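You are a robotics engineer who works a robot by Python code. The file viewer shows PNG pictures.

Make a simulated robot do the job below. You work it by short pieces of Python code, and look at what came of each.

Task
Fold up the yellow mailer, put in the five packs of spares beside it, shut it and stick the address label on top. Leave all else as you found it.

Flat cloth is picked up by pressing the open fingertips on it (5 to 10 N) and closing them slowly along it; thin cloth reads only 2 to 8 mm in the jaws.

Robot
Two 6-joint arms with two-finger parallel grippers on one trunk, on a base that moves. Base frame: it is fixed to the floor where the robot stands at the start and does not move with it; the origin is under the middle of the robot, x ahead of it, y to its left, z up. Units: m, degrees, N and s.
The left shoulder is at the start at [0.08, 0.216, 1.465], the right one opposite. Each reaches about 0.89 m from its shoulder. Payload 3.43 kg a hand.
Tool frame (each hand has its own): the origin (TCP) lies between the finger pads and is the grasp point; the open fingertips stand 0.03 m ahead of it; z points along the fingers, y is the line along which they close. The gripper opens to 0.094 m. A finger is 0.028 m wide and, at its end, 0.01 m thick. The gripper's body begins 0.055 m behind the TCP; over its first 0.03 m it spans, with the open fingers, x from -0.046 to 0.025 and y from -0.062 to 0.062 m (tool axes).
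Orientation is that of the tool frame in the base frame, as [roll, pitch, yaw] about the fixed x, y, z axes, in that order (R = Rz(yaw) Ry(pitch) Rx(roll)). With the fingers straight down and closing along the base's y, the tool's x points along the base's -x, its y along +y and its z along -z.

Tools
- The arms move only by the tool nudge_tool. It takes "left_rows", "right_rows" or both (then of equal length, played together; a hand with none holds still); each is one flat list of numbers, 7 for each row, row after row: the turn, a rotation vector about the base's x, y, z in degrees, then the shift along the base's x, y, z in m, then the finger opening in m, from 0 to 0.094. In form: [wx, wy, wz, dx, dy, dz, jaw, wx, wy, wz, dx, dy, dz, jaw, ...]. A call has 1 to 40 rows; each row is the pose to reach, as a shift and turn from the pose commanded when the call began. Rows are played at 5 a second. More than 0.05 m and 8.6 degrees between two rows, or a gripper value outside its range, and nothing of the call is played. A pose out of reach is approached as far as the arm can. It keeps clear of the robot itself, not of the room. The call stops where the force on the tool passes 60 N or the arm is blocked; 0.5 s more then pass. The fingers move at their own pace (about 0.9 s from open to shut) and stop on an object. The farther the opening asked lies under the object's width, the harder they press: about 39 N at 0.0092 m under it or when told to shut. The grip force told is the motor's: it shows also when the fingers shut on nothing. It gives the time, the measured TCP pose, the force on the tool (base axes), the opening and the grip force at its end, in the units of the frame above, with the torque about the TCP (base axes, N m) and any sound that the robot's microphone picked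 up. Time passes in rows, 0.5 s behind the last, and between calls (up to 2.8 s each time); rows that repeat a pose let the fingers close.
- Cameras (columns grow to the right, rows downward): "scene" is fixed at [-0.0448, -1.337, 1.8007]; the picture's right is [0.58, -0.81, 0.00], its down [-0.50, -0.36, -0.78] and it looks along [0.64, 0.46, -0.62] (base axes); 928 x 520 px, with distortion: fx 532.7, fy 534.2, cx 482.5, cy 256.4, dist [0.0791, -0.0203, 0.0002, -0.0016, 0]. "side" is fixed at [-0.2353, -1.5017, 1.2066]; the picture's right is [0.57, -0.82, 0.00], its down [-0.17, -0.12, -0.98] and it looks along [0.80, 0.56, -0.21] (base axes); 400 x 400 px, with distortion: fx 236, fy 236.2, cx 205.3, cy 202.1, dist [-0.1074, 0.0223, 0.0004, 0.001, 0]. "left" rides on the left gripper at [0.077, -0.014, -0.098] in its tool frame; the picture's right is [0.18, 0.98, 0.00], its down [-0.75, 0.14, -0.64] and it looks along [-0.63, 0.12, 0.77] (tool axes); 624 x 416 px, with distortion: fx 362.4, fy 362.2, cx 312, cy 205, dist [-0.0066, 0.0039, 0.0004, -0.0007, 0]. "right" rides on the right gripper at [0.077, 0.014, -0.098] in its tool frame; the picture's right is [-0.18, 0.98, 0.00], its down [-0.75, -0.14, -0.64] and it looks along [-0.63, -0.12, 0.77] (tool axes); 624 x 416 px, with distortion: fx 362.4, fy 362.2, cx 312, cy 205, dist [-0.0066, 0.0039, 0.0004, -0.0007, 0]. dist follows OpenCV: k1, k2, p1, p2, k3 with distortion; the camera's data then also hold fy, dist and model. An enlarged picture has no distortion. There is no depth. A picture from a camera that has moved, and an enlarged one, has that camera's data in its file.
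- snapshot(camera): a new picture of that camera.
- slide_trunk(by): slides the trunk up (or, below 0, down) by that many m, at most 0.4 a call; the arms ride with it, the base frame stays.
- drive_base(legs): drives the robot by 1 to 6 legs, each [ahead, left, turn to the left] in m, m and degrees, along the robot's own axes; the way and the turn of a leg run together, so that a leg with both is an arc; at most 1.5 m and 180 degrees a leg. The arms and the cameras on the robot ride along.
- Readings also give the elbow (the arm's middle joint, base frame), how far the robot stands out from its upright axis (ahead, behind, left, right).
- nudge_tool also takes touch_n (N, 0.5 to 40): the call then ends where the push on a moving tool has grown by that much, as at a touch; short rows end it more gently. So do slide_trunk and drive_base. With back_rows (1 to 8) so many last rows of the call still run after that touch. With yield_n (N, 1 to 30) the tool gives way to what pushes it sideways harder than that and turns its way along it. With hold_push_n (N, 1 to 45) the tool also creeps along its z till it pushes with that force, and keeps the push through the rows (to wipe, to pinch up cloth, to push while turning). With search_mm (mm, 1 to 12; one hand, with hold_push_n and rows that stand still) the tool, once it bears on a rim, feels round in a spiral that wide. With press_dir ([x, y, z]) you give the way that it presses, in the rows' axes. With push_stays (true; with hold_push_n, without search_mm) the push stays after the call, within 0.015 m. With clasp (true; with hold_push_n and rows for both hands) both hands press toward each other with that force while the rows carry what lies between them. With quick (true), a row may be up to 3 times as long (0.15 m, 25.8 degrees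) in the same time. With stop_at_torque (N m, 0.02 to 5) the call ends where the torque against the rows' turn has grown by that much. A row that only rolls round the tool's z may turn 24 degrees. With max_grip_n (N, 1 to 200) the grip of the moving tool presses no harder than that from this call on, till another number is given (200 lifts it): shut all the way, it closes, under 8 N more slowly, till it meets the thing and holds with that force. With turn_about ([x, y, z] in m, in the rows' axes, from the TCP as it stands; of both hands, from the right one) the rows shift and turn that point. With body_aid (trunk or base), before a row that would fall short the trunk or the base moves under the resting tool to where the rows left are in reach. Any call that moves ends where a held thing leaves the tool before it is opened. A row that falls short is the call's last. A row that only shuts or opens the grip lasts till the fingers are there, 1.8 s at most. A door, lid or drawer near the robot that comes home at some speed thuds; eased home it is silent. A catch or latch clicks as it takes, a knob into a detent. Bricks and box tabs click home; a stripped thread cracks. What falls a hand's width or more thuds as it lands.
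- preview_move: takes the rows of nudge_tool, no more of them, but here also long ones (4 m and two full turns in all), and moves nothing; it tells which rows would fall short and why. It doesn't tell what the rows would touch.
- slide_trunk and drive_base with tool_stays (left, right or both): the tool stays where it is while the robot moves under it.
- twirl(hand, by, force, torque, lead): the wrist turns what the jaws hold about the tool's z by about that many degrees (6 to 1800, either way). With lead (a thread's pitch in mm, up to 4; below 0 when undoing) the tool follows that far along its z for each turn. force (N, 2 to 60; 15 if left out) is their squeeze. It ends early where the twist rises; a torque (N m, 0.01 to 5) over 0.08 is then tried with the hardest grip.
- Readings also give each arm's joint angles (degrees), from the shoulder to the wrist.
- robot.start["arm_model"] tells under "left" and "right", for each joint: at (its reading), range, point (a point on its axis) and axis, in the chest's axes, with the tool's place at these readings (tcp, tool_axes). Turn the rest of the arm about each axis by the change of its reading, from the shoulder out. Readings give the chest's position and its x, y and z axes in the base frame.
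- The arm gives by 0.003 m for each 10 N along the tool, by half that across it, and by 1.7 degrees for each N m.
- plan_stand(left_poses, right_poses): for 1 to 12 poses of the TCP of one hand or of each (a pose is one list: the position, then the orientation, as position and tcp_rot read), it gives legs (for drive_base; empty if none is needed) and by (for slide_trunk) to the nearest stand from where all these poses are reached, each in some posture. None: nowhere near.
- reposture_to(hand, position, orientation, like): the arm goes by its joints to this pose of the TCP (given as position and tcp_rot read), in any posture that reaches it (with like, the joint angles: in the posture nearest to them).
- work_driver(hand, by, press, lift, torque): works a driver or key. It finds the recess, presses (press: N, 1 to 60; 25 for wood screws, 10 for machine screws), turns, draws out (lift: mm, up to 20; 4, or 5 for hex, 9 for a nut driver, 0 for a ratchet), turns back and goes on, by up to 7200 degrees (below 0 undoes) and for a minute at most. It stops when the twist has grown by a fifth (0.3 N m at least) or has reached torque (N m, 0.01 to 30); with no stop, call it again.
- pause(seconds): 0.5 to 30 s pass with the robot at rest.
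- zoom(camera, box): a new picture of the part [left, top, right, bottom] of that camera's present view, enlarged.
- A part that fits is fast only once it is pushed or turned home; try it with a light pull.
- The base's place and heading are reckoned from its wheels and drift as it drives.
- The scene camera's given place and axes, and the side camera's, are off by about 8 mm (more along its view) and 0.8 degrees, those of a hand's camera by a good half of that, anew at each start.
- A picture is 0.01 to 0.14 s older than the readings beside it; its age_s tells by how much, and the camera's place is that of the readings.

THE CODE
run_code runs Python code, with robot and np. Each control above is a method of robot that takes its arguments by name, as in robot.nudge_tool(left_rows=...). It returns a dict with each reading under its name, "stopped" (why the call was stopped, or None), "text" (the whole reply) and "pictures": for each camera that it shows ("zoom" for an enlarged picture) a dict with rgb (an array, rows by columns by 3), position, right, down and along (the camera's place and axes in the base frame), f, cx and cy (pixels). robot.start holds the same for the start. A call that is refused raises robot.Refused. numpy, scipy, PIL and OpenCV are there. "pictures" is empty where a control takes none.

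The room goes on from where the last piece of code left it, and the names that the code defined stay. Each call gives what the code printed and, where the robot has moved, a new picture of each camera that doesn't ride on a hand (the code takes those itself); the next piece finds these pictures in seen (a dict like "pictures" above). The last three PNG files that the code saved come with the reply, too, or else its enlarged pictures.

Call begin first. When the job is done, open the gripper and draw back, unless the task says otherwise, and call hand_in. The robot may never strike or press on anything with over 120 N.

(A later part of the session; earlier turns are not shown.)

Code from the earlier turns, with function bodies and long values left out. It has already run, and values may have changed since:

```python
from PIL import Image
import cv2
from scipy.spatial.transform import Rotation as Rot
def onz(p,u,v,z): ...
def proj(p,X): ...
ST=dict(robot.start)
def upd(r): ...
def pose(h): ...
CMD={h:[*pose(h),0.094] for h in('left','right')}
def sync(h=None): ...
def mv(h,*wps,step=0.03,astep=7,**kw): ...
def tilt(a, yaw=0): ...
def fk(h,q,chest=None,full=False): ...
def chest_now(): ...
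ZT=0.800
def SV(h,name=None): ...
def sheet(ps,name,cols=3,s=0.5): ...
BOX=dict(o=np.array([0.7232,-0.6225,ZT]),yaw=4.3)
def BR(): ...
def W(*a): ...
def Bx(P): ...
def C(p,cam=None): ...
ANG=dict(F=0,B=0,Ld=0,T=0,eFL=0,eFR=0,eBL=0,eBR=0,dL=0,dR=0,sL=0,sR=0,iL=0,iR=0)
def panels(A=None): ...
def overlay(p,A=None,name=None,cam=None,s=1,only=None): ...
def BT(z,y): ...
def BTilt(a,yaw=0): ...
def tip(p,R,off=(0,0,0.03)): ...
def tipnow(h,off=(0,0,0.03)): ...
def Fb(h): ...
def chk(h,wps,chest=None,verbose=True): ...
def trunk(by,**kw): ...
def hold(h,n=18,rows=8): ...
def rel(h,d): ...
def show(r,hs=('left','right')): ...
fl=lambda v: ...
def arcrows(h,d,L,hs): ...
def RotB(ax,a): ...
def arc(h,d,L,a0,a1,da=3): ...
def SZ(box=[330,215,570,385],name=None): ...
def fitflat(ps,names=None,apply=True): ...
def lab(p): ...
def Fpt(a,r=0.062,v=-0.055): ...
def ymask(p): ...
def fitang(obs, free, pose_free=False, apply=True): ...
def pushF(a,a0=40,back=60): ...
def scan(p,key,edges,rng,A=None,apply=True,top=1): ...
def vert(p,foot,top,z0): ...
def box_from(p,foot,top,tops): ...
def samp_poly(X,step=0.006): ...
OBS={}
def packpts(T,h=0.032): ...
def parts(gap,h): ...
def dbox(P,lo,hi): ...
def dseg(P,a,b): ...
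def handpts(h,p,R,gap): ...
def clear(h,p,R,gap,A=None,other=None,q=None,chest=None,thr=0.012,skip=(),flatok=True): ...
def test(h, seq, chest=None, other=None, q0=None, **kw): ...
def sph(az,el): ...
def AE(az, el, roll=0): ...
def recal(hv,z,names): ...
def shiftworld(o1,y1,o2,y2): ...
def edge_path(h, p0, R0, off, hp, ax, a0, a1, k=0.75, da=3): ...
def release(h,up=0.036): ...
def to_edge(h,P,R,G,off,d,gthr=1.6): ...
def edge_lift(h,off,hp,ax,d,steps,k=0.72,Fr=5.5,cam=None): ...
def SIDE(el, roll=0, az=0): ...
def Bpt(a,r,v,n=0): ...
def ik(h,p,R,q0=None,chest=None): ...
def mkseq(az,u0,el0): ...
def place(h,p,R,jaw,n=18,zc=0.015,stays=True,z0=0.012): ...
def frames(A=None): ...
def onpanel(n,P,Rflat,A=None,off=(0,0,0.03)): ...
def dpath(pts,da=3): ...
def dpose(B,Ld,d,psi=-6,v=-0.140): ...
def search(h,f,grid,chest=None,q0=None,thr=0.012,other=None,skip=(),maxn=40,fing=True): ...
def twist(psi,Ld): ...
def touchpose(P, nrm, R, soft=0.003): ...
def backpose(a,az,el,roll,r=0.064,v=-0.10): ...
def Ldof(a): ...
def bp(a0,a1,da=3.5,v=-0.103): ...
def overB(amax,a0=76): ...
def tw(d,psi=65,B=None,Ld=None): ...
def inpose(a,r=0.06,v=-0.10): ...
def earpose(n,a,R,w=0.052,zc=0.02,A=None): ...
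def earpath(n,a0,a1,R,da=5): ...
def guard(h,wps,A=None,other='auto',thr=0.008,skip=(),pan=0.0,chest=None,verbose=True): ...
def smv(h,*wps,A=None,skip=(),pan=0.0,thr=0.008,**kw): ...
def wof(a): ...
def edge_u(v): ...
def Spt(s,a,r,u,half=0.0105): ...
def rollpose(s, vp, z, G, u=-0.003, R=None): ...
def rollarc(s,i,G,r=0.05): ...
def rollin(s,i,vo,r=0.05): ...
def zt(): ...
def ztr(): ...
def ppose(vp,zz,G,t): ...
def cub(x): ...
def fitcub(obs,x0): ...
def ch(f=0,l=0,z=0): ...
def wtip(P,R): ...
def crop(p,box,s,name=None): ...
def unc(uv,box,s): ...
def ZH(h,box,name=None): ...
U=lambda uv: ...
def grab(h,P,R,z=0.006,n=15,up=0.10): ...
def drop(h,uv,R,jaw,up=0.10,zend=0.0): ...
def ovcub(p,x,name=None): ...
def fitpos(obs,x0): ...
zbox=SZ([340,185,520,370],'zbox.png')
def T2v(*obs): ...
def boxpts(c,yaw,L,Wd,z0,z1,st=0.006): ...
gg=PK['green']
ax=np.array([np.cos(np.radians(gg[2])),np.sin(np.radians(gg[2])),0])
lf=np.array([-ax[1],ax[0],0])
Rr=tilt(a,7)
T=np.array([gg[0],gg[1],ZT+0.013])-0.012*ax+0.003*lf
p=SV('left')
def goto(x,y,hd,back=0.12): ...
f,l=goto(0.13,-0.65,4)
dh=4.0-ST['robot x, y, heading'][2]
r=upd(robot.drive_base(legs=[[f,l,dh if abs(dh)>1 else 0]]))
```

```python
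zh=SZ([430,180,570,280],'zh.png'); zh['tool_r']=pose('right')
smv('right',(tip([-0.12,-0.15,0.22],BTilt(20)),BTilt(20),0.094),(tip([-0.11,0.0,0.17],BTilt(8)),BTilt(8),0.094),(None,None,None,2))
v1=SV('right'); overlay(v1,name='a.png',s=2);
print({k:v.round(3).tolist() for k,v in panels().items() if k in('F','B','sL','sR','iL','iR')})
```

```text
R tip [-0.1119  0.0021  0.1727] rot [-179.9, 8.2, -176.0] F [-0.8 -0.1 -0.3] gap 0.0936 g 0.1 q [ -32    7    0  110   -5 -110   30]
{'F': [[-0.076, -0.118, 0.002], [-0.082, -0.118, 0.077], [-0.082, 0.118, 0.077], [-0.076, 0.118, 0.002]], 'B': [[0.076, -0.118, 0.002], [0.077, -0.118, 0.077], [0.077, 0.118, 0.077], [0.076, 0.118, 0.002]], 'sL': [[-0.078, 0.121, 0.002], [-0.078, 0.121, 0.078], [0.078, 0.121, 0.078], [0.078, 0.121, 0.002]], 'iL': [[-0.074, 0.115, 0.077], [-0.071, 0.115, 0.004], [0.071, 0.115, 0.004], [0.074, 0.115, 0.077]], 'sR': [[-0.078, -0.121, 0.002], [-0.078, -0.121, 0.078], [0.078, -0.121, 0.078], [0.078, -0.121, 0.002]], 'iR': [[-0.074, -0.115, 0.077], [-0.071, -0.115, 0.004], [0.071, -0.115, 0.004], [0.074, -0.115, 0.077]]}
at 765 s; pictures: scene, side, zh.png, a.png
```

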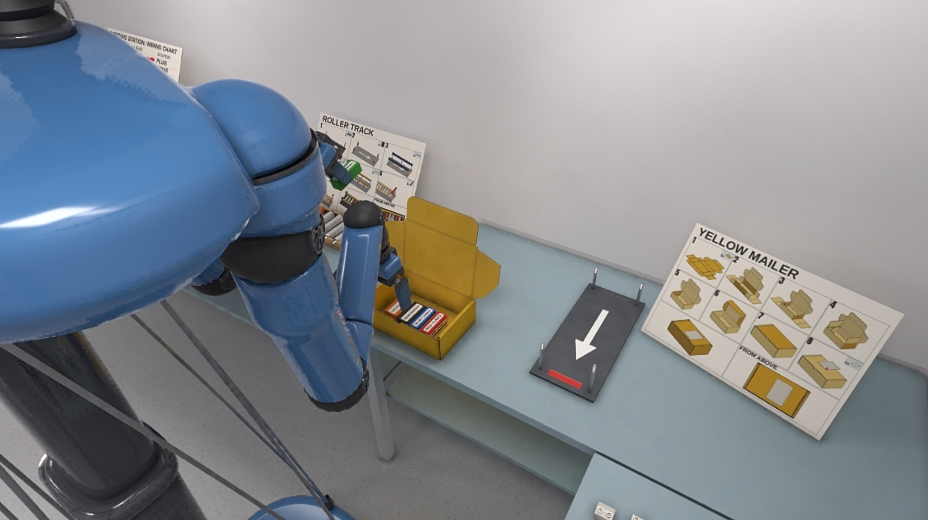

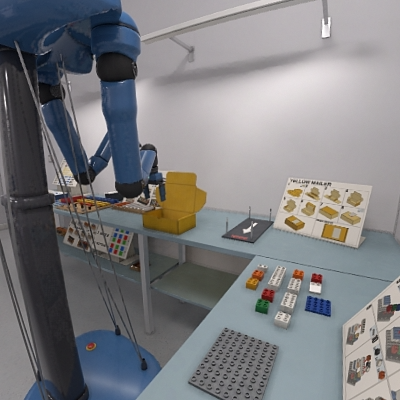

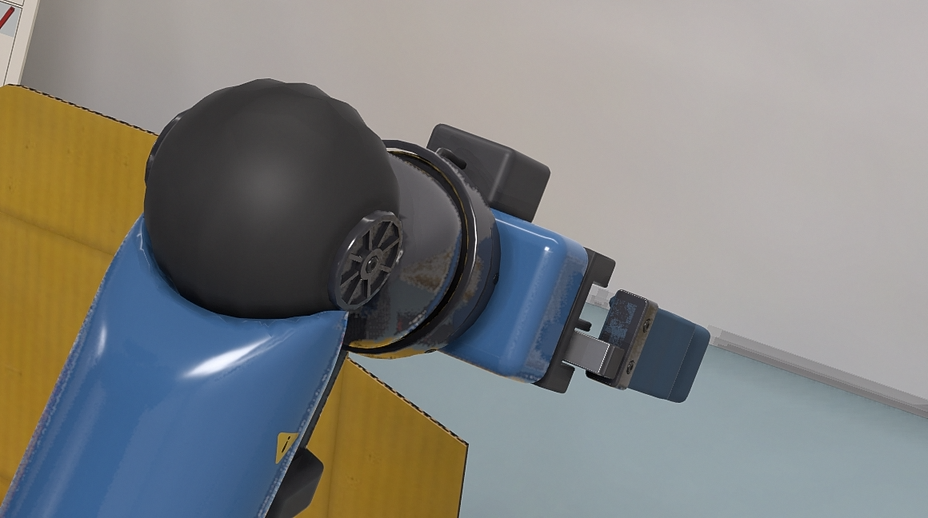

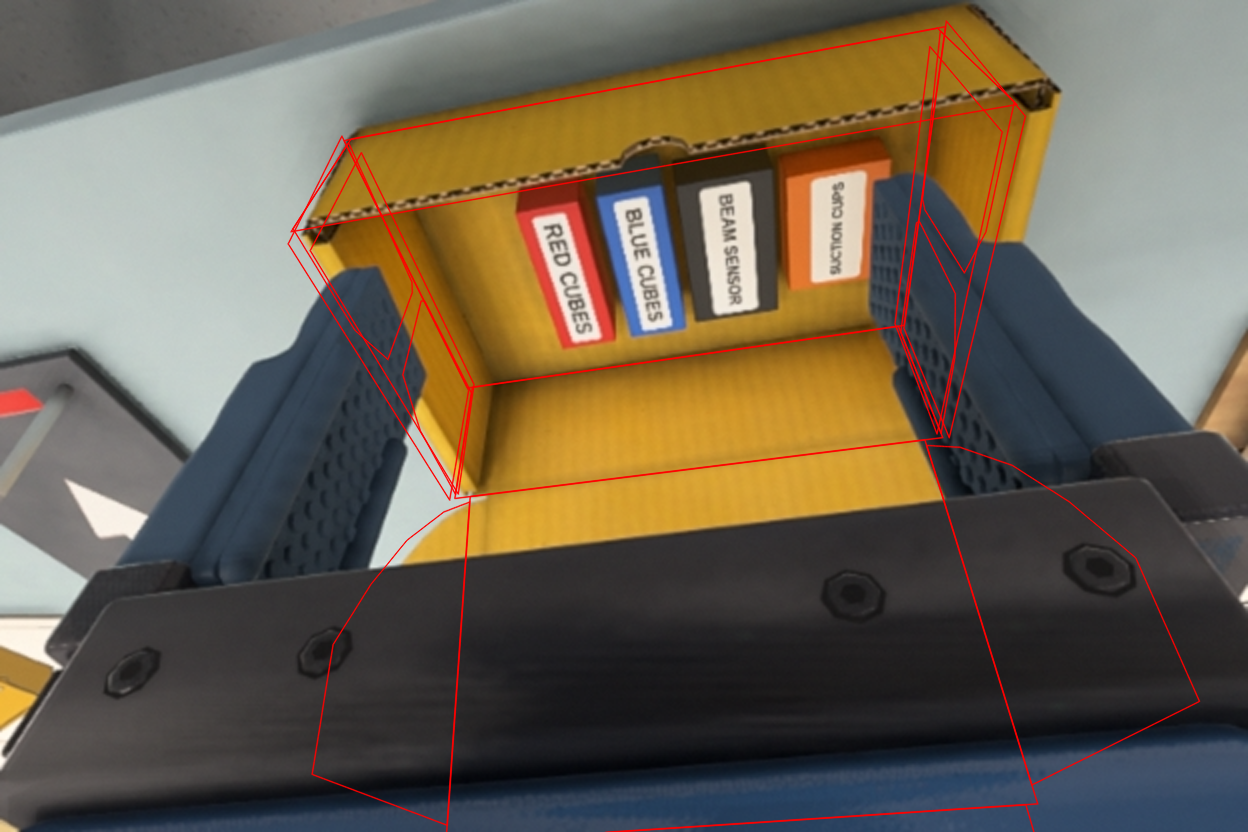

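```python
_parts=parts
def parts(gap,h):
    d=_parts(gap,h); d['lump']=([-.068,-.022,-.155],[-.04,.022,-.095]); return d
# check lump on picture (old world ~ new within 1 cm)
im=zh['rgb'].copy(); p_,R_=zh['tool_r']
o1,y1=BOX['o'].copy(),BOX['yaw']
H=lambda u,v:((u+0.5)/2-0.5,(v+0.5)/2-0.5)
fitang([(v1,'F',0,H(360,132)),(v1,'F',3,H(969,9)),(v1,'F',1,H(306,224)),(v1,'F',2,H(1054,86)),(v1,'B',(0,3),H(700,353)),(v1,'B',(1,2),H(700,467)),(v1,'B',(1,2),H(900,441)),(v1,'sR',(1,2),H(420,432))],['F','B'],pose_free=True)
shiftworld(o1,y1,BOX['o'],BOX['yaw'])
overlay(v1,name='a.png',s=2)
for k,(lo,hi) in parts(0.094,'right').items():
    if k in('lump','body','cam','body2'):
        P=p_+R_.apply(np.array(np.meshgrid(*zip(lo,hi))).reshape(3,-1).T); uv=proj(C(zh),P)
        cv2.polylines(im,[cv2.convexHull(uv.astype(np.int32))],True,(0,255,0),1)
Image.fromarray(im).save('b.png')
overlay(zbox,name='c.png'); print(BOX,ANG)
```

```text
{'F': 85.9, 'B': 86.2} [-3.8666  8.8872  0.4293] res [ 3.  -1.8 -3.6  0.5  1.9 -1.4 -2.6 -0.3  2.   0.  -0.   3.2]
world shift [-0.0045  0.0086  0.    ] 0.42926878161435944
{'o': array([ 0.671 , -0.6243,  0.8   ]), 'yaw': np.float64(4.5646851118063845)} {'F': 85.9385661588654, 'B': 86.17757946922174, 'Ld': -9, 'T': -2, 'eFL': 90, 'eFR': 90, 'eBL': 90, 'eBR': 90, 'dL': 0, 'dR': -6, 'sL': 90, 'sR': 90, 'iL': 180, 'iR': 180}
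at 765 s; pictures: a.png, b.png, c.png
```

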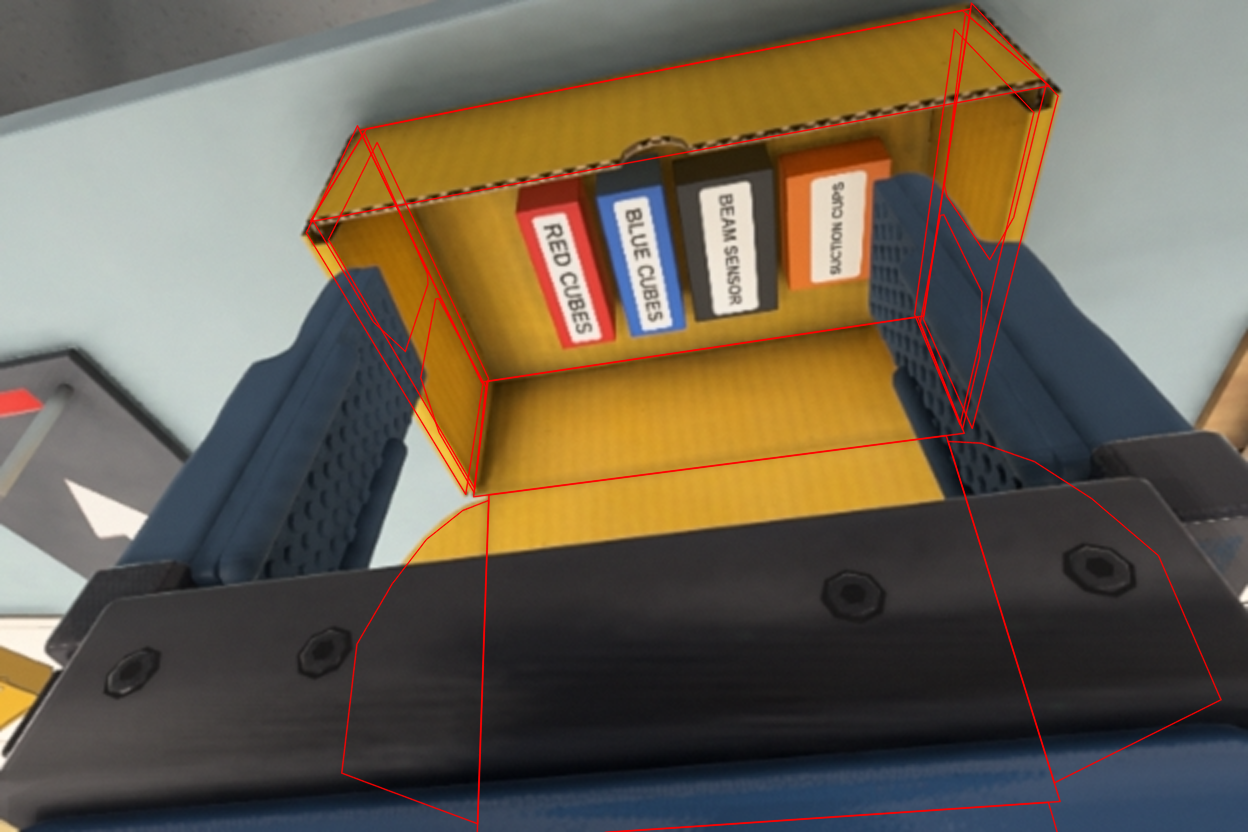

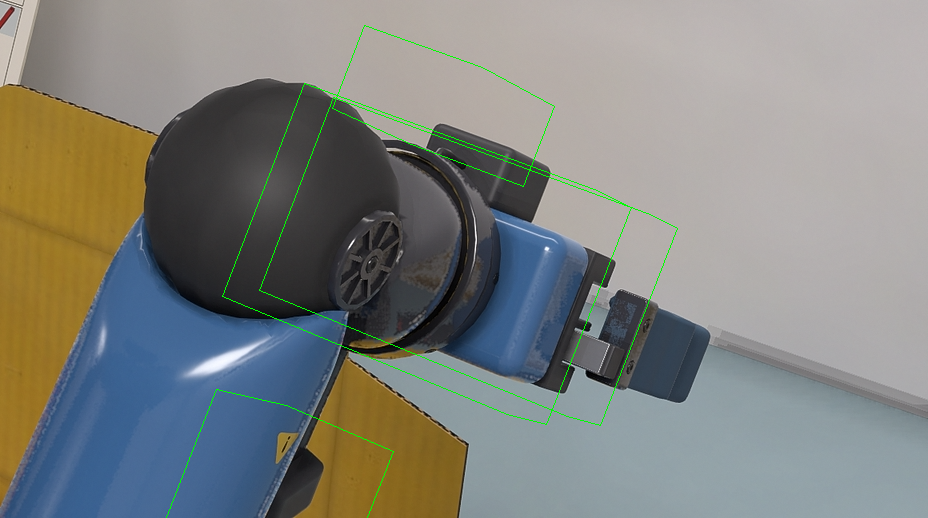

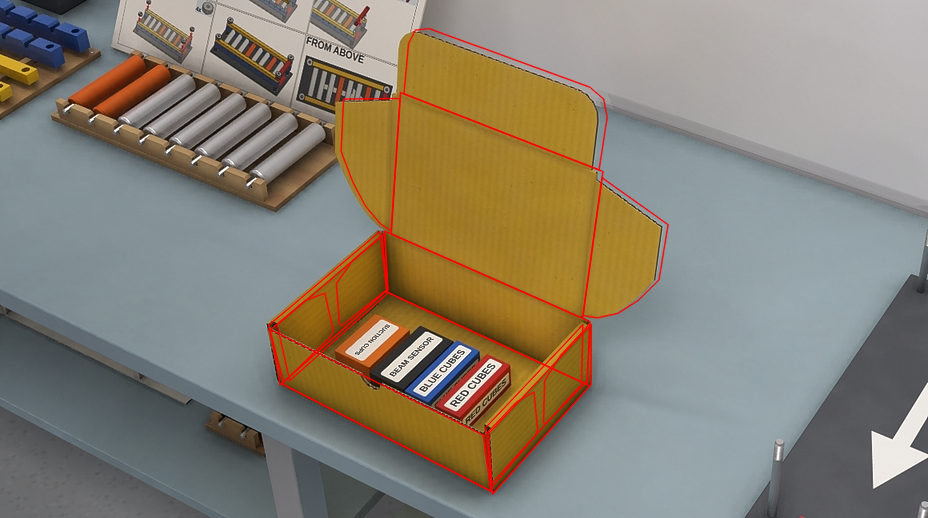

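```python
def parts(gap,h):
    d=_parts(gap,h); d['body']=([-.027,-.062,-.085],[.025,.062,-.055]); d['body2']=([-.032,-.056,-.118],[.03,.056,-.085]); d['lump']=([-.052,-.026,-.13],[-.02,.026,-.068]); return d
ANG.update(B=88.0,F=85.0,Ld=-8.5)
smv('right',(tip([-0.06,-0.25,0.19],BTilt(20)),BTilt(20),0.06),(None,None,None,1))
Rs=BTilt(20)
smv('left',(tip([-0.012,0.27,0.12],Rs),Rs,None),(tip([-0.012,0.27,0.028],Rs),Rs,None),(None,None,None,1))
r=mv('left',(tip([-0.012,0.27,0.006],Rs),Rs,None),step=0.002,touch_n=2.5)
mv('left',(None,None,0.05,1),(None,None,0.05,3),quiet=True); sync('left')
t=tipnow('left'); g2_=np.r_[W(t+[0.012,0,0])[:2],BOX['yaw'],gg[3:]]
Rp=BTilt(0,-90); Rq=BTilt(0,90)
smv('left',(rel('left',[0,0,0.05]),None,None),(wtip([g2_[0],g2_[1],ZT+0.07],BTilt(0,-45)),BTilt(0,-45),0.094),(wtip([g2_[0],g2_[1],ZT+0.06],Rp),Rp,0.094),(wtip([g2_[0],g2_[1],ZT+0.04],Rp),Rp,0.094),(None,None,None,2))
p=SV('left'); ovcub(p,g2_,'a.png');
```

```text
R tip [-0.0636 -0.2491  0.1935] rot [-179.9, 20.0, -175.3] F [ 0.5 -0.2  0.6] gap 0.0615 g 0.0 q [   7    0    0  121    3 -100   -8]
L tip [-0.0119  0.2701  0.0304] rot [-179.8, 20.2, -175.3] F [ 0.6  0.4 -1.2] gap 0.0263 g 18.8 q [  8   2   0  88   3 -70  -7]
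L tip [-0.0133  0.267   0.0156] rot [-179.8, 20.2, -175.3] F [1.  0.6 0.9] gap 0.0263 g 19.0 q [  8   2   0  85   2 -67  -7]
  > stopped in row 10 (left hand): touch
L tip [-0.0013  0.2693  0.0369] rot [179.9, -0.2, 94.6] F [-0.5 -0.7  0.1] gap 0.0938 g 0.1 q [  6  17   0  73   0 -90 -95]
at 778 s; pictures: scene, side, a.png
```

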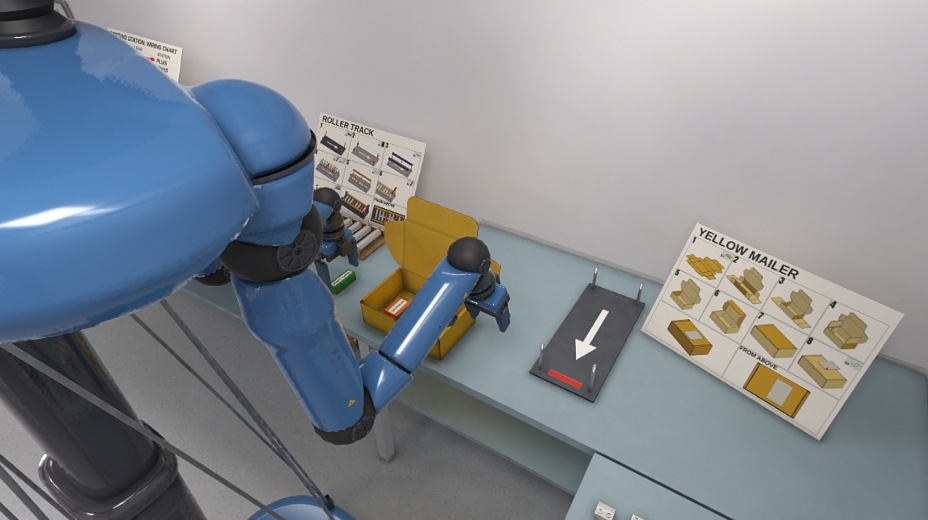

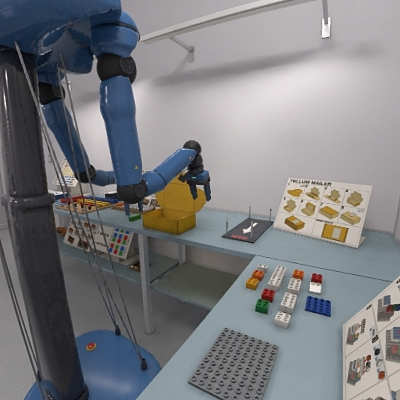

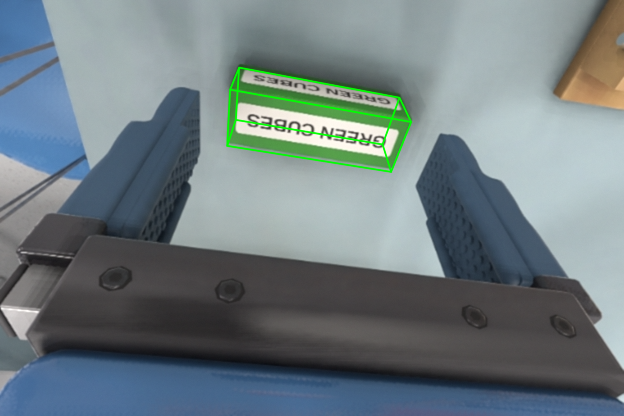

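```python
print('red right edge',Bx(onz(C(v1),*H(517,209),ZT+0.028)),Bx(onz(C(v1),*H(563,349),ZT+0.028)))
grab('left',g2_,Rp,z=0.007,up=0.10)
assert 0.074<ST['left_finger_gap']<0.08
smv('left',(tip([-0.012,0.22,0.11],Rp),Rp,None),(tip([-0.010,-0.079,0.11],Rp),Rp,None),(tip([-0.005,-0.079,0.045],Rp),Rp,None),(None,None,None,2))
p=SV('left'); overlay(p,name='a.png');
```

```text
red right edge [-0.043  -0.0614  0.028 ] [ 0.0371 -0.0624  0.028 ]
L tip [0.0002 0.272  0.0058] rot [179.9, -0.2, 94.6] F [-0.2 -0.2  0.6] gap 0.0938 g 0.1 q [  6  18   0  66   0 -83 -95]
L tip [-0.0002  0.2703  0.0049] rot [-180.0, -0.2, 94.6] F [-0.1  0.3  0.2] gap 0.0771 g 13.2 q [  6  18   0  66   0 -83 -95]
L tip [-0.002   0.2683  0.1066] rot [-180.0, -0.2, 94.6] F [-0.6  0.1 -0.3] gap 0.0771 g 13.2 q [   6   16    0   85    0 -102  -95]
L tip [-0.0052 -0.0758  0.0436] rot [179.9, -0.2, 94.6] F [-0.3 -0.8 -0.3] gap 0.0771 g 13.2 q [-33  36   0  43   0 -79 -56]
at 788 s; pictures: scene, side, a.png
```

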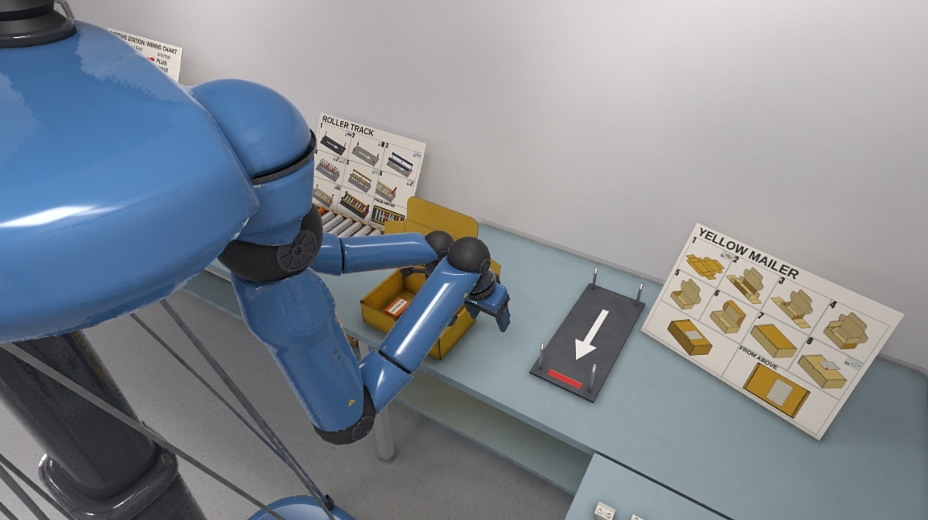

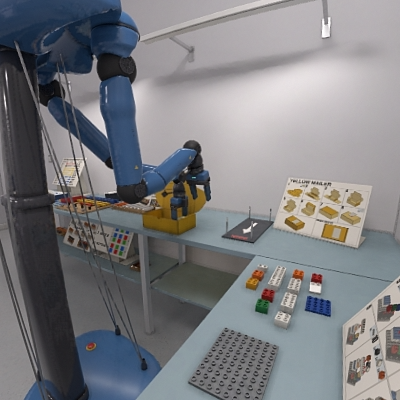

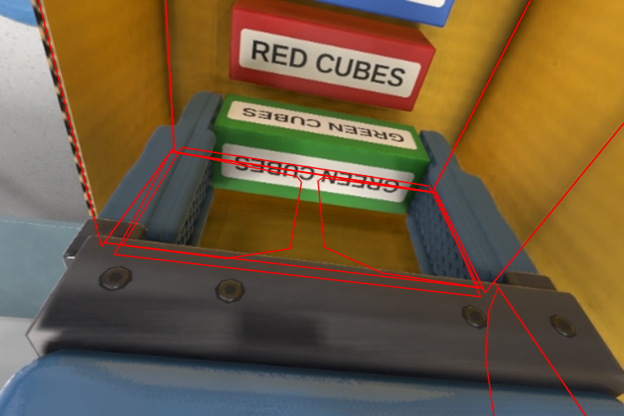

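```python
drop('left',[-0.004,-0.0795],Rp,0.086,zend=0.001)
p=SV('left','a.png')
smv('left',(tip([-0.016,-0.07,0.112],Rp),Rp,0.06),(tip([-0.03,0.22,0.135],BTilt(0,-70)),BTilt(0,-70),0.06),(tip([-0.06,0.28,0.19],BTilt(20)),BTilt(20),0.06),(None,None,None,1))
```

```text
L tip [-0.0039 -0.0774  0.0096] rot [179.9, -0.2, 94.6] F [ 0.1 -0.   1. ] gap 0.0771 g 13.3 q [-33  42   0  24   0 -66 -56]
  > stopped in row 8 (left hand): touch
L tip [-0.0036 -0.0775  0.0092] rot [179.9, -0.2, 94.6] F [ 0.7 -0.1 -1.4] gap 0.0861 g 0.0 q [-33  43   0  23   0 -66 -56]
L tip [-0.01   -0.0779  0.0981] rot [179.9, -0.2, 94.6] F [ 0.9  0.3 -0.2] gap 0.0861 g 0.0 q [-33  32   0  60   0 -92 -56]
L tip [-0.0607  0.2822  0.1885] rot [179.9, 19.9, -175.8] F [-0.3 -0.4 -0.5] gap 0.0605 g 0.1 q [  10   -2    0  122    3 -100   -8]
at 799 s; pictures: scene, side, a.png
```

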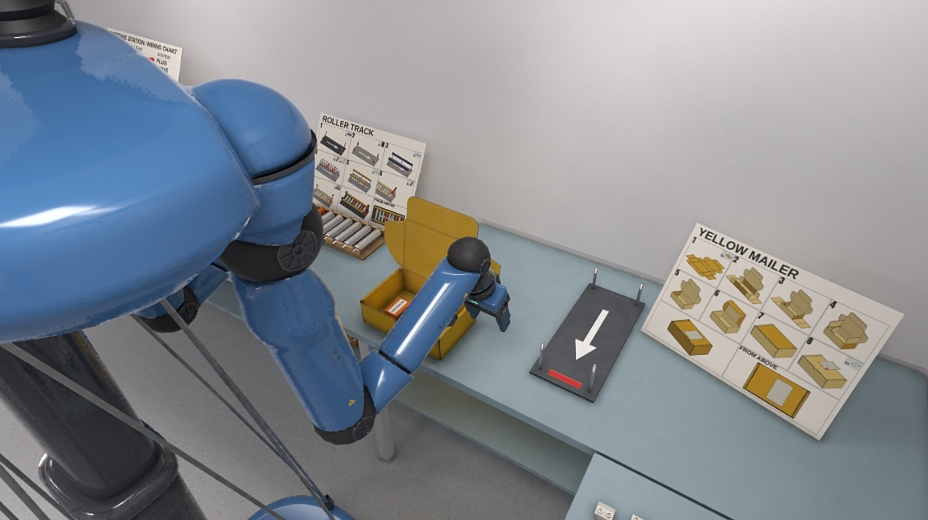

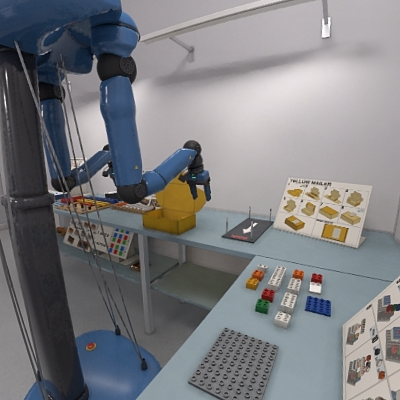

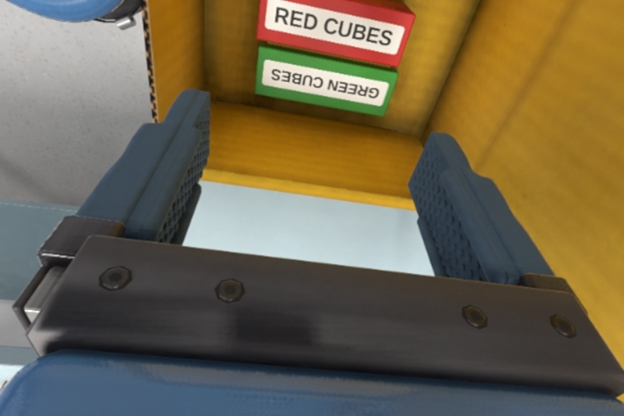

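```python
P0=panels({k:0 for k in ANG})
for k in('B','Ld','T','dR'): print(k,P0[k].round(4).tolist())
overlay(zbox,name='c.png',only=['Ld','T','dR','dL','B']);
```

```text
B [[0.076, -0.118, 0.0015], [0.152, -0.118, 0.0015], [0.152, 0.118, 0.0015], [0.076, 0.118, 0.0015]]
Ld [[0.152, -0.11, 0.0015], [0.301, -0.11, 0.0015], [0.301, 0.11, 0.0015], [0.152, 0.11, 0.0015]]
T [[0.301, -0.106, 0.0015], [0.35, -0.106, 0.0015], [0.365, -0.1, 0.0015], [0.371, -0.085, 0.0015], [0.371, 0.085, 0.0015], [0.365, 0.1, 0.0015], [0.35, 0.106, 0.0015], [0.301, 0.106, 0.0015]]
dR [[0.155, -0.11, 0.0015], [0.158, -0.124, 0.0015], [0.17, -0.143, 0.0015], [0.19, -0.16, 0.0015], [0.217, -0.176, 0.0015], [0.272, -0.176, 0.0015], [0.295, -0.11, 0.0015]]
at 799 s; pictures: c.png
```

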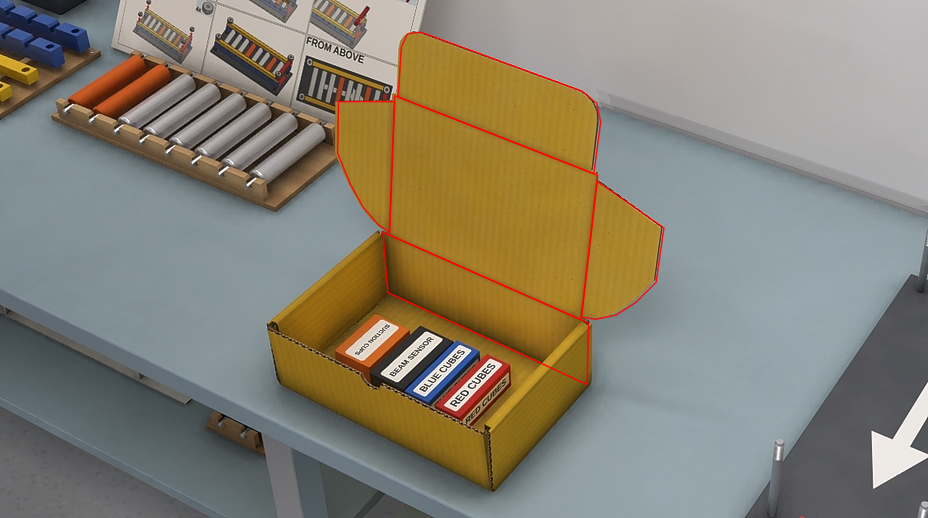

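```python
ANG.update(Ld=-8.0)
def Rfl(th,flip):
    z=np.array([np.cos(np.radians(th)),np.sin(np.radians(th)),0]); y=np.array([0,0,1.0])*flip; x=np.cross(y,z)
    return BR()*Rot.from_matrix(np.c_[x,y,z])
def tuckpose(T,th,flip,P=None,gap=0.004,A0=None):
    if P is None:
        # pad centre 0.014 behind the tip
        c=np.array([0.345,-0.086,0.0015]); P=c+0.014*np.array([np.cos(np.radians(th)),np.sin(np.radians(th)),0])
    A=dict(A0 or {},T=T); p,R=onpanel('T',P,Rfl(th,flip),A); return p,R,gap,A
Rh=BTilt(25); PH=[-0.035,0.118,0.052]
oth=('left',tip(PH,Rh),Rh,0.013)
c0,A0=chest_now()
print(c0)
for z in(0.05,0,-0.08):
  for f in(0,0.06):
    print('chest',f,z,end=' ')
    search('right',lambda th,fl_:[tuckpose(T,th,fl_) for T in(-2,30,60,90,118)],[(90,105,120,135,150,165),(1,-1)],chest=ch(f,0,z),other=oth,fing=False,thr=0.006)
test('left',[(tip(PH,Rh),Rh,0.03)])
```

```text
[ 0.1293 -0.6506  1.4483]
chest 0 0.05 4 [(135, -1), (150, -1), (165, 1), (165, -1)]
chest 0.06 0.05 6 [(105, -1), (120, -1), (135, -1), (150, -1), (165, 1), (165, -1)]
chest 0 0 5 [(120, -1), (135, -1), (150, -1), (165, 1), (165, -1)]
chest 0.06 0 3 [(105, -1), (120, -1), (135, -1)]
chest 0 -0.08 3 [(105, -1), (120, -1), (135, -1)]
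chest 0.06 -0.08 2 [(105, -1), (120, -1)]
[-0.035  0.118  0.052] q [-18  -2  95  -9 -70  21]  []
at 799 s; pictures: none, as the robot has not moved
```

```python
for th,z in((120,0),(135,0),(120,-0.04),(135,-0.04)):
    print('--',th,z)
    test('right',[tuckpose(T,th,-1) for T in(-2,30,60,90,118)],chest=ch(0,0,z),other=oth,thr=0.025)
p,R,_,_=tuckpose(-2,135,-1); print(BR().inv().apply(R.apply(np.eye(3))).round(2))
```

```text
-- 120 0
[ 0.112 -0.074  0.26 ] q [   6   48   38   59 -100   93]  ['T/fing 2']
[ 0.092 -0.074  0.259] q [  7  29  72  62 -93  78]  ['T/fing 2']
[ 0.076 -0.074  0.248] q [  8  17  82  69 -80  49]  ['T/fing 2']
[ 0.068 -0.074  0.231] q [  9  12  76  86 -71   8]  ['T/fing 2']
[ 0.069 -0.074  0.213] q [  9  17  54 105 -76 -38]  ['T/fing 2']
-- 135 0
[ 0.112 -0.076  0.258] q [   3   48   45   46 -104   99]  ['T/fing 2']
[ 0.093 -0.076  0.256] q [  3  26  83  47 -93  87]  ['T/fing 2']
[ 0.078 -0.076  0.246] q [  4  11  95  53 -71  61]  ['T/fing 2']
[ 0.071 -0.076  0.23 ] q [  5   3  88  80 -52  14]  ['T/fing 2']
[ 0.072 -0.076  0.214] q [  5   9  63 117 -60 -43]  ['T/fing 2']
-- 120 -0.04
[ 0.112 -0.074  0.26 ] q [   6   47   48   61 -104  101]  ['T/fing 2']
[ 0.092 -0.074  0.259] q [  7  29  78  62 -96  84]  ['T/fing 2']
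[ 0.076 -0.074  0.248] q [  8  17  88  68 -82  55]  ['T/fing 2']
[ 0.068 -0.074  0.231] q [  9  11  84  83 -71  16]  ['T/fing 2']
[ 0.069 -0.074  0.213] q [  9  14  66 102 -74 -29]  ['T/fing 2']
-- 135 -0.04
[ 0.112 -0.076  0.258] q [   3   49   52   47 -109  104]  ['T/fing 2']
[ 0.093 -0.076  0.256] q [  3  28  88  47 -97  91]  ['T/fing 2']
[ 0.078 -0.076  0.246] q [  4  12 101  52 -75  67]  ['T/fing 2']
[ 0.071 -0.076  0.23 ] q [  5   3  95  75 -54  23]  ['T/fing 2']
[ 0.072 -0.076  0.214] q [  5   6  74 112 -57 -34]  ['T/fing 2']
[[ 0.15  0.71  0.69]
 [ 0.98 -0.   -0.21]
 [-0.15  0.71 -0.69]]
at 799 s; pictures: none, as the robot has not moved
```

```python
smv('left',(tip([-0.06,0.118,0.13],Rh),Rh,0.036),(tip([-0.048,0.118,0.088],Rh),Rh,0.036),(None,None,None,2))
p=SV('left'); im1=overlay(p,only=['sL','iL','F'])
p1,R1,_,_=tuckpose(-2,135,-1)
pre=p1-R1.apply([0,0,0.06])
smv('right',(tip([0.0,-0.24,0.30],BTilt(35,10)),BTilt(35,10),0.04),(pre,R1,0.04),(None,None,None,2))
p=SV('right'); im2=overlay(p,only=['T','Ld','dR'])
sheet([im1,im2],'a.png',2,1)
```

```text
L tip [-0.0504  0.1205  0.0882] rot [179.7, 24.7, -175.5] F [ 0.1 -1.   1. ] gap 0.0363 g 0.1 q [-18  -4   0 104  -9 -77  20]
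IK 9 [ 0.027 -0.211  0.323] [   4.   23.    0.  108.   11. -115.   23.] 0.0103
Traceback (most recent call last):
  File "code152", line 6, in <module>
    smv('right',(tip([0.0,-0.24,0.30],BTilt(35,10)),BTilt(35,10),0.04),(pre,R1,0.04),(None,None,None,2))
    ~~~^^^^^^^^^^^^^^^^^^^^^^^^^^^^^^^^^^^^^^^^^^^^^^^^^^^^^^^^^^^^^^^^^^^^^^^^^^^^^^^^^^^^^^^^^^^^^^^^^
  File "code78", line 20, in smv
    if not guard(h,wps,A,skip=skip,pan=pan,thr=thr): raise RuntimeError('guard')
                                                     ^^^^^^^^^^^^^^^^^^^^^^^^^^^
RuntimeError: guard
at 801 s; pictures: scene, side
```

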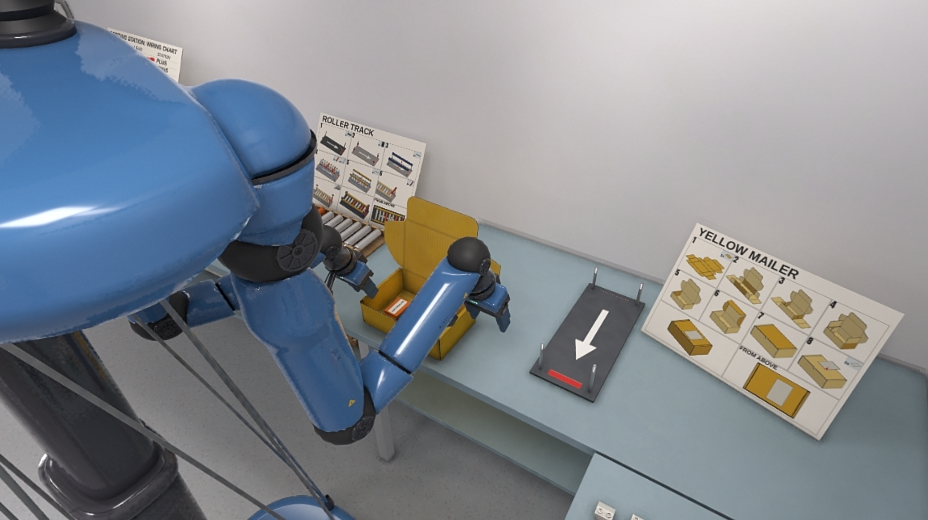

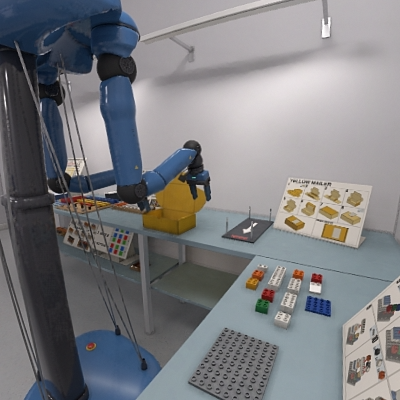

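```python
def jpath(h,goals,n=8,q0=None,seed=None):
    q=np.array(ST[h+'_joint angles'] if q0 is None else q0,float); out=[]
    for (p,R,j) in goals:
        q1,e=ik(h,p,R,q if seed is None else np.array(seed,float)); assert e<1e-3,(e,q1)
        m=max(2,int(np.abs(q1-q).max()/10))
        for t in np.linspace(0,1,m+1)[1:-1]:
            f=fk(h,q+(q1-q)*t); out.append((f[0],f[1],j))
        out.append((p,R,j)); q=q1
    return out
pre2=p1-R1.apply([0,0,0.06])+BR().apply([-0.03,-0.04,0.0])
wp=jpath('right',[(tip([-0.02,-0.25,0.28],BTilt(45,0)),BTilt(45,0),0.04),(pre2,R1,0.04)])+[(pre,R1,0.04)]
print([Bx(w[0]).round(2).tolist() for w in wp])
smv('right',*wp,(None,None,None,2),pan=0.005)
p=SV('right'); im2=overlay(p,only=['T','Ld','dR'])
sheet([im1,im2],'a.png',2,1)
```

```text
Traceback (most recent call last):
  File "code153", line 12, in <module>
    wp=jpath('right',[(tip([-0.02,-0.25,0.28],BTilt(45,0)),BTilt(45,0),0.04),(pre2,R1,0.04)])+[(pre,R1,0.04)]
       ~~~~~^^^^^^^^^^^^^^^^^^^^^^^^^^^^^^^^^^^^^^^^^^^^^^^^^^^^^^^^^^^^^^^^^^^^^^^^^^^^^^^^^
  File "code153", line 5, in jpath
    q1,e=ik(h,p,R,q if seed is None else np.array(seed,float)); assert e<1e-3,(e,q1)
                                                                       ^^^^^^
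AssertionError: (np.float64(0.004333152585709255), array([  10.5236,   46.472 ,    0.    ,   56.1169,   47.5648, -115.    ,   99.7005]))
at 801 s; pictures: none, as the robot has not moved
```

```python
p1,R1,_,_=tuckpose(-2,130,-1)
pre=p1+BR().apply([0,-0.06,0]); pre2=p1+BR().apply([-0.01,-0.13,0.0])
test('right',[(pre2,R1,0.04),(pre,R1,0.04),(p1,R1,0.04)])
wp=jpath('right',[(tip([-0.02,-0.26,0.26],BTilt(40,0)),BTilt(40,0),0.04),(pre2,R1,0.04)])+[(pre,R1,0.04)]
print([Bx(w[0]).round(2).tolist() for w in wp])
smv('right',*wp,(None,None,None,2),pan=0.005)
p=SV('right'); im2=overlay(p,only=['T','Ld','dR'])
sheet([im1,im2],'a.png',2,1)
```

```text
[ 0.102 -0.205  0.258] q [  16   54   32   47 -108   85]  []
[ 0.112 -0.135  0.258] q [   9   51   38   49 -105   91]  []
[ 0.112 -0.075  0.258] q [   4   48   43   50 -103   97]  []
[[-0.05, -0.25, 0.25], [-0.04, -0.26, 0.28], [-0.01, -0.26, 0.25], [0.02, -0.25, 0.23], [0.04, -0.25, 0.22], [0.06, -0.24, 0.21], [0.08, -0.24, 0.21], [0.09, -0.24, 0.22], [0.1, -0.23, 0.23], [0.1, -0.23, 0.25], [0.11, -0.23, 0.28], [0.12, -0.16, 0.28]]
R tip [ 0.1098 -0.1348  0.2601] rot [-162.1, -48.4, 80.9] F [ 0.5 -0.1 -0.1] gap 0.0406 g 0.1 q [   9   49    0   42   49 -106   93]
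at 809 s; pictures: scene, side, a.png
```

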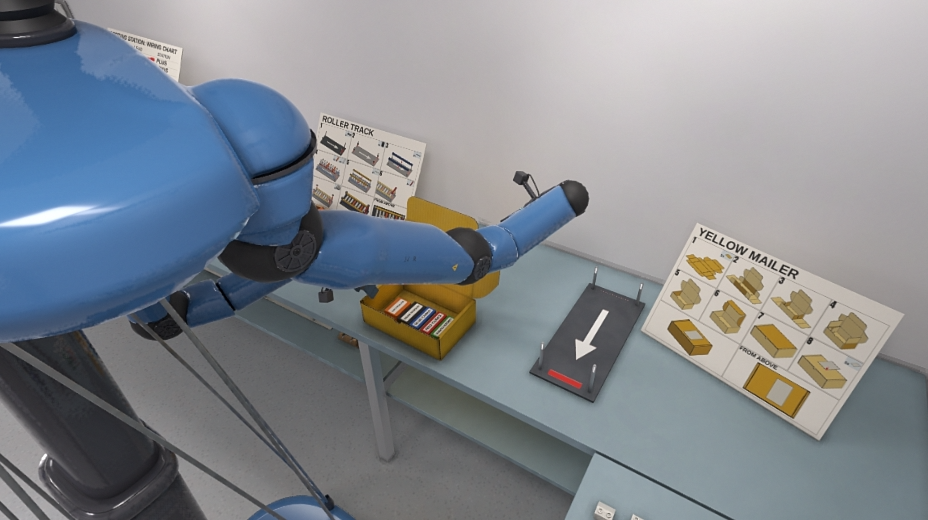

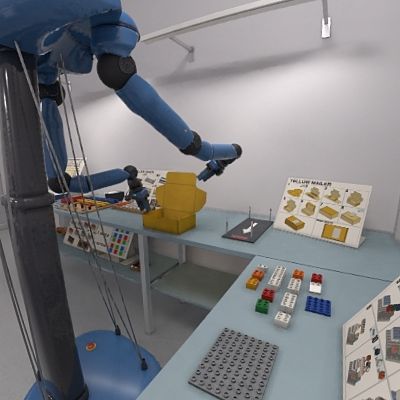

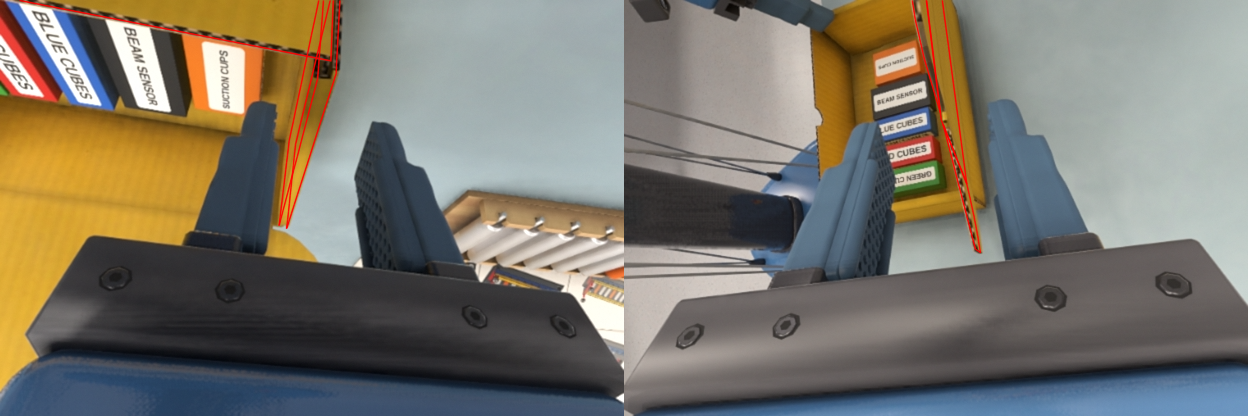

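```python
PH=[-0.035,0.1165,0.054]
r=mv('left',(tip(PH,Rh),Rh,0.036),(None,None,None,1),step=0.01,touch_n=4); assert not r['stopped']
mv('left',(None,None,0.0,1),(None,None,0.0,6),max_grip_n=25)
r=mv('right',(p1,R1,0.04),(None,None,None,1),step=0.012,touch_n=3); assert not r['stopped']
p=SV('right'); im1=overlay(p,only=['T','Ld','dR'])
mv('right',(None,None,0.014,3),(None,None,0.0,1),(None,None,0.0,5),max_grip_n=200)
show(ST)
p=SV('right'); im2=overlay(p,only=['T','Ld','dR'])
sheet([im1,im2],'a.png',2,1)
```

```text
L tip [-0.0368  0.1171  0.0547] rot [179.7, 24.7, -175.5] F [-0.2  0.   0.5] gap 0.0363 g 0.1 q [-18  -2   0  96  -9 -71  20]
L tip [-0.0365  0.1172  0.0549] rot [-179.8, 24.8, -175.4] F [-0.2 -0.1 -1.1] gap 0.0132 g 22.6 q [-18  -2   0  96  -8 -70  20]
R tip [ 0.1102 -0.0758  0.2627] rot [-162.1, -48.4, 80.9] F [ 0.3 -0.3 -0.2] gap 0.0406 g 0.0 q [   4   47    0   47   51 -104   99]
R tip [ 0.1104 -0.0757  0.2624] rot [-162.4, -48.4, 81.2] F [ 0.7 -0.2  0.4] gap 0.0065 g 38.5 q [   4   47    0   47   50 -104   99]
L tip [-0.0363  0.1172  0.0547] rot [-179.8, 24.9, -175.4] F [-0.3  0.2 -0.2] gap 0.0132 g 23.2 q [-18  -2   0  96  -8 -70  20]
R tip [ 0.1104 -0.0757  0.2624] rot [-162.4, -48.4, 81.2] F [ 0.7 -0.2  0.4] gap 0.0065 g 38.5 q [   4   47    0   47   50 -104   99]
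at 819 s; pictures: scene, side, a.png
```

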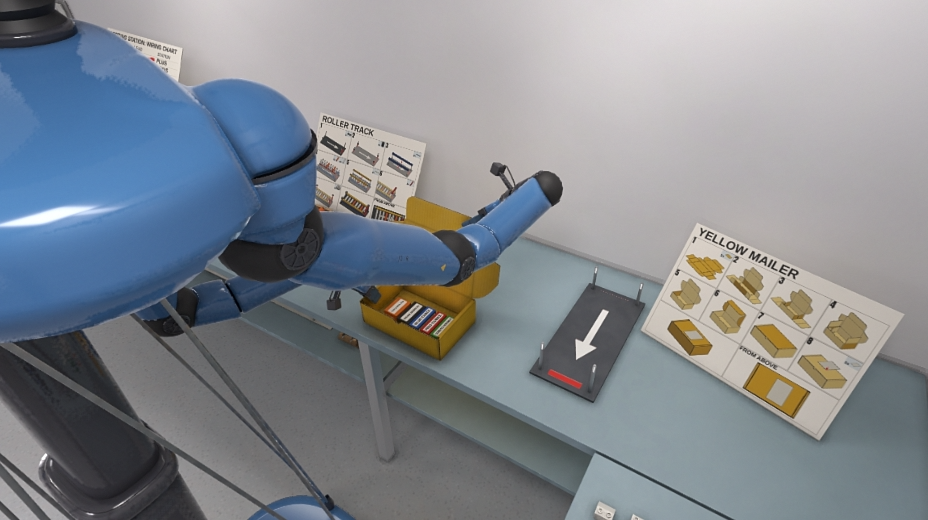

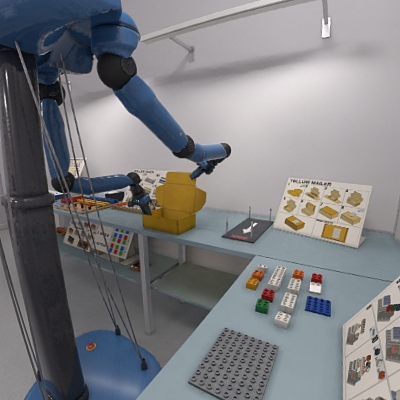

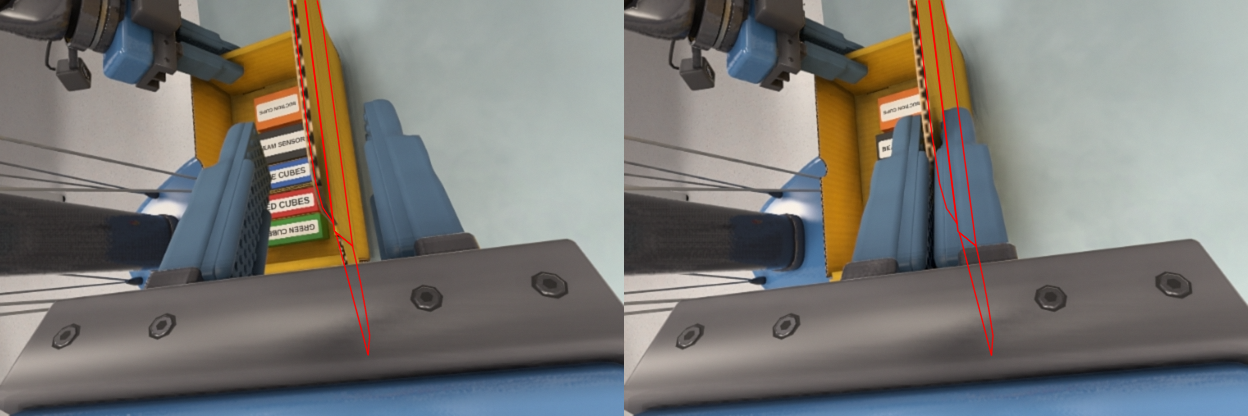

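```python
class Tw:
    def __init__(s,h,P,ax):
        s.h=h; s.P=W(P); s.ax=BR().apply(np.array(ax,float)/np.linalg.norm(ax)); s.p0,s.R0=pose(h); s.off=CMD[h][0]-s.p0; s.a=0; s.dR=CMD[h][1]*s.R0.inv()
    def at(s,a):
        Q=Rot.from_rotvec(s.ax*np.radians(a)); return s.P+Q.apply(s.p0-s.P),Q*s.R0
    def go(s,a1,step=12,k=0.00018,fmax=14,dead=1.5):
        n=max(1,int(np.ceil(abs(a1-s.a)/step))); a0=s.a; o={'left':'right','right':'left'}[s.h]
        for i in range(1,n+1):
            a=a0+(a1-a0)*i/n; wps=[]
            for t in(1/3,2/3,1):
                p,R=s.at(s.a+(a-s.a)*t); wps.append((p+s.off,s.dR*R,None,1))
            r=mv(s.h,*wps,quiet=True); s.a=a
            F=np.array(ST[s.h+'_wrist_force']); p,R=pose(s.h); pd,Rd=s.at(a)
            M=np.array(ST[s.h+'_moment'])+np.cross(p-s.P,F)
            print('a %.0f'%a,'F',Fb(s.h).round(1),'Fo',Fb(o).round(1),'M %.2f'%(M@s.ax),'err',(BR().inv().apply(p-pd)*1000).round(1),'ang %.1f'%np.degrees((R*s.R0.inv()).as_rotvec()@s.ax),'gap',ST[s.h+'_finger_gap'],[l for l in r['text'].split('\n') if 'heard' in l])
            if r['bad'] or np.linalg.norm(F)>fmax: print('STOP'); return False
            nF=np.linalg.norm(F)
            if nF>dead: s.off=s.off+k*F*(nF-dead*0.5)/nF
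        return True
Hp=(frames()['Ld']@np.r_[0.301,0,0.0015,1])[:3]; print(Hp)
tw1=Tw('right',Hp+[-0.001,0,0],[0,-1,0]); print(tw1.off)
tw1.go(72)
p=SV('right'); overlay(p,dict(T=70),'a.png',only=['T','Ld','dR']);
```

```text
[0.1045 0.     0.2242]
[ 0.0015  0.0004 -0.0041]
a 12 F [-0.4  1.  -0.2] Fo [ 0.4 -1.2  0.7] M -0.15 err [-2.4  0.4  1.6] ang 11.6 gap 0.0065 []
a 24 F [-1.3  0.2  3.7] Fo [ 2.2 -1.8 -0.3] M -0.28 err [-1.4  1.4  2. ] ang 23.1 gap 0.0065 []
a 36 F [-1.3  1.   4.8] Fo [ 1.7 -2.9 -0.4] M -0.28 err [-0.3  2.2  2.1] ang 35.7 gap 0.0065 []
a 48 F [-1.2  1.6  3.9] Fo [ 1.2 -1.3 -0.5] M -0.28 err [-2.   2.3  2.7] ang 47.2 gap 0.0065 []
a 60 F [-1.7  2.5  3.5] Fo [ 1.1 -2.8  0. ] M -0.30 err [-1.2  1.9  2.1] ang 59.3 gap 0.0065 []
a 72 F [-2.  1.  3.] Fo [ 1.3 -0.5 -0.1] M -0.19 err [-1.   2.1  2.5] ang 71.5 gap 0.0065 []
at 824 s; pictures: scene, side, a.png
```

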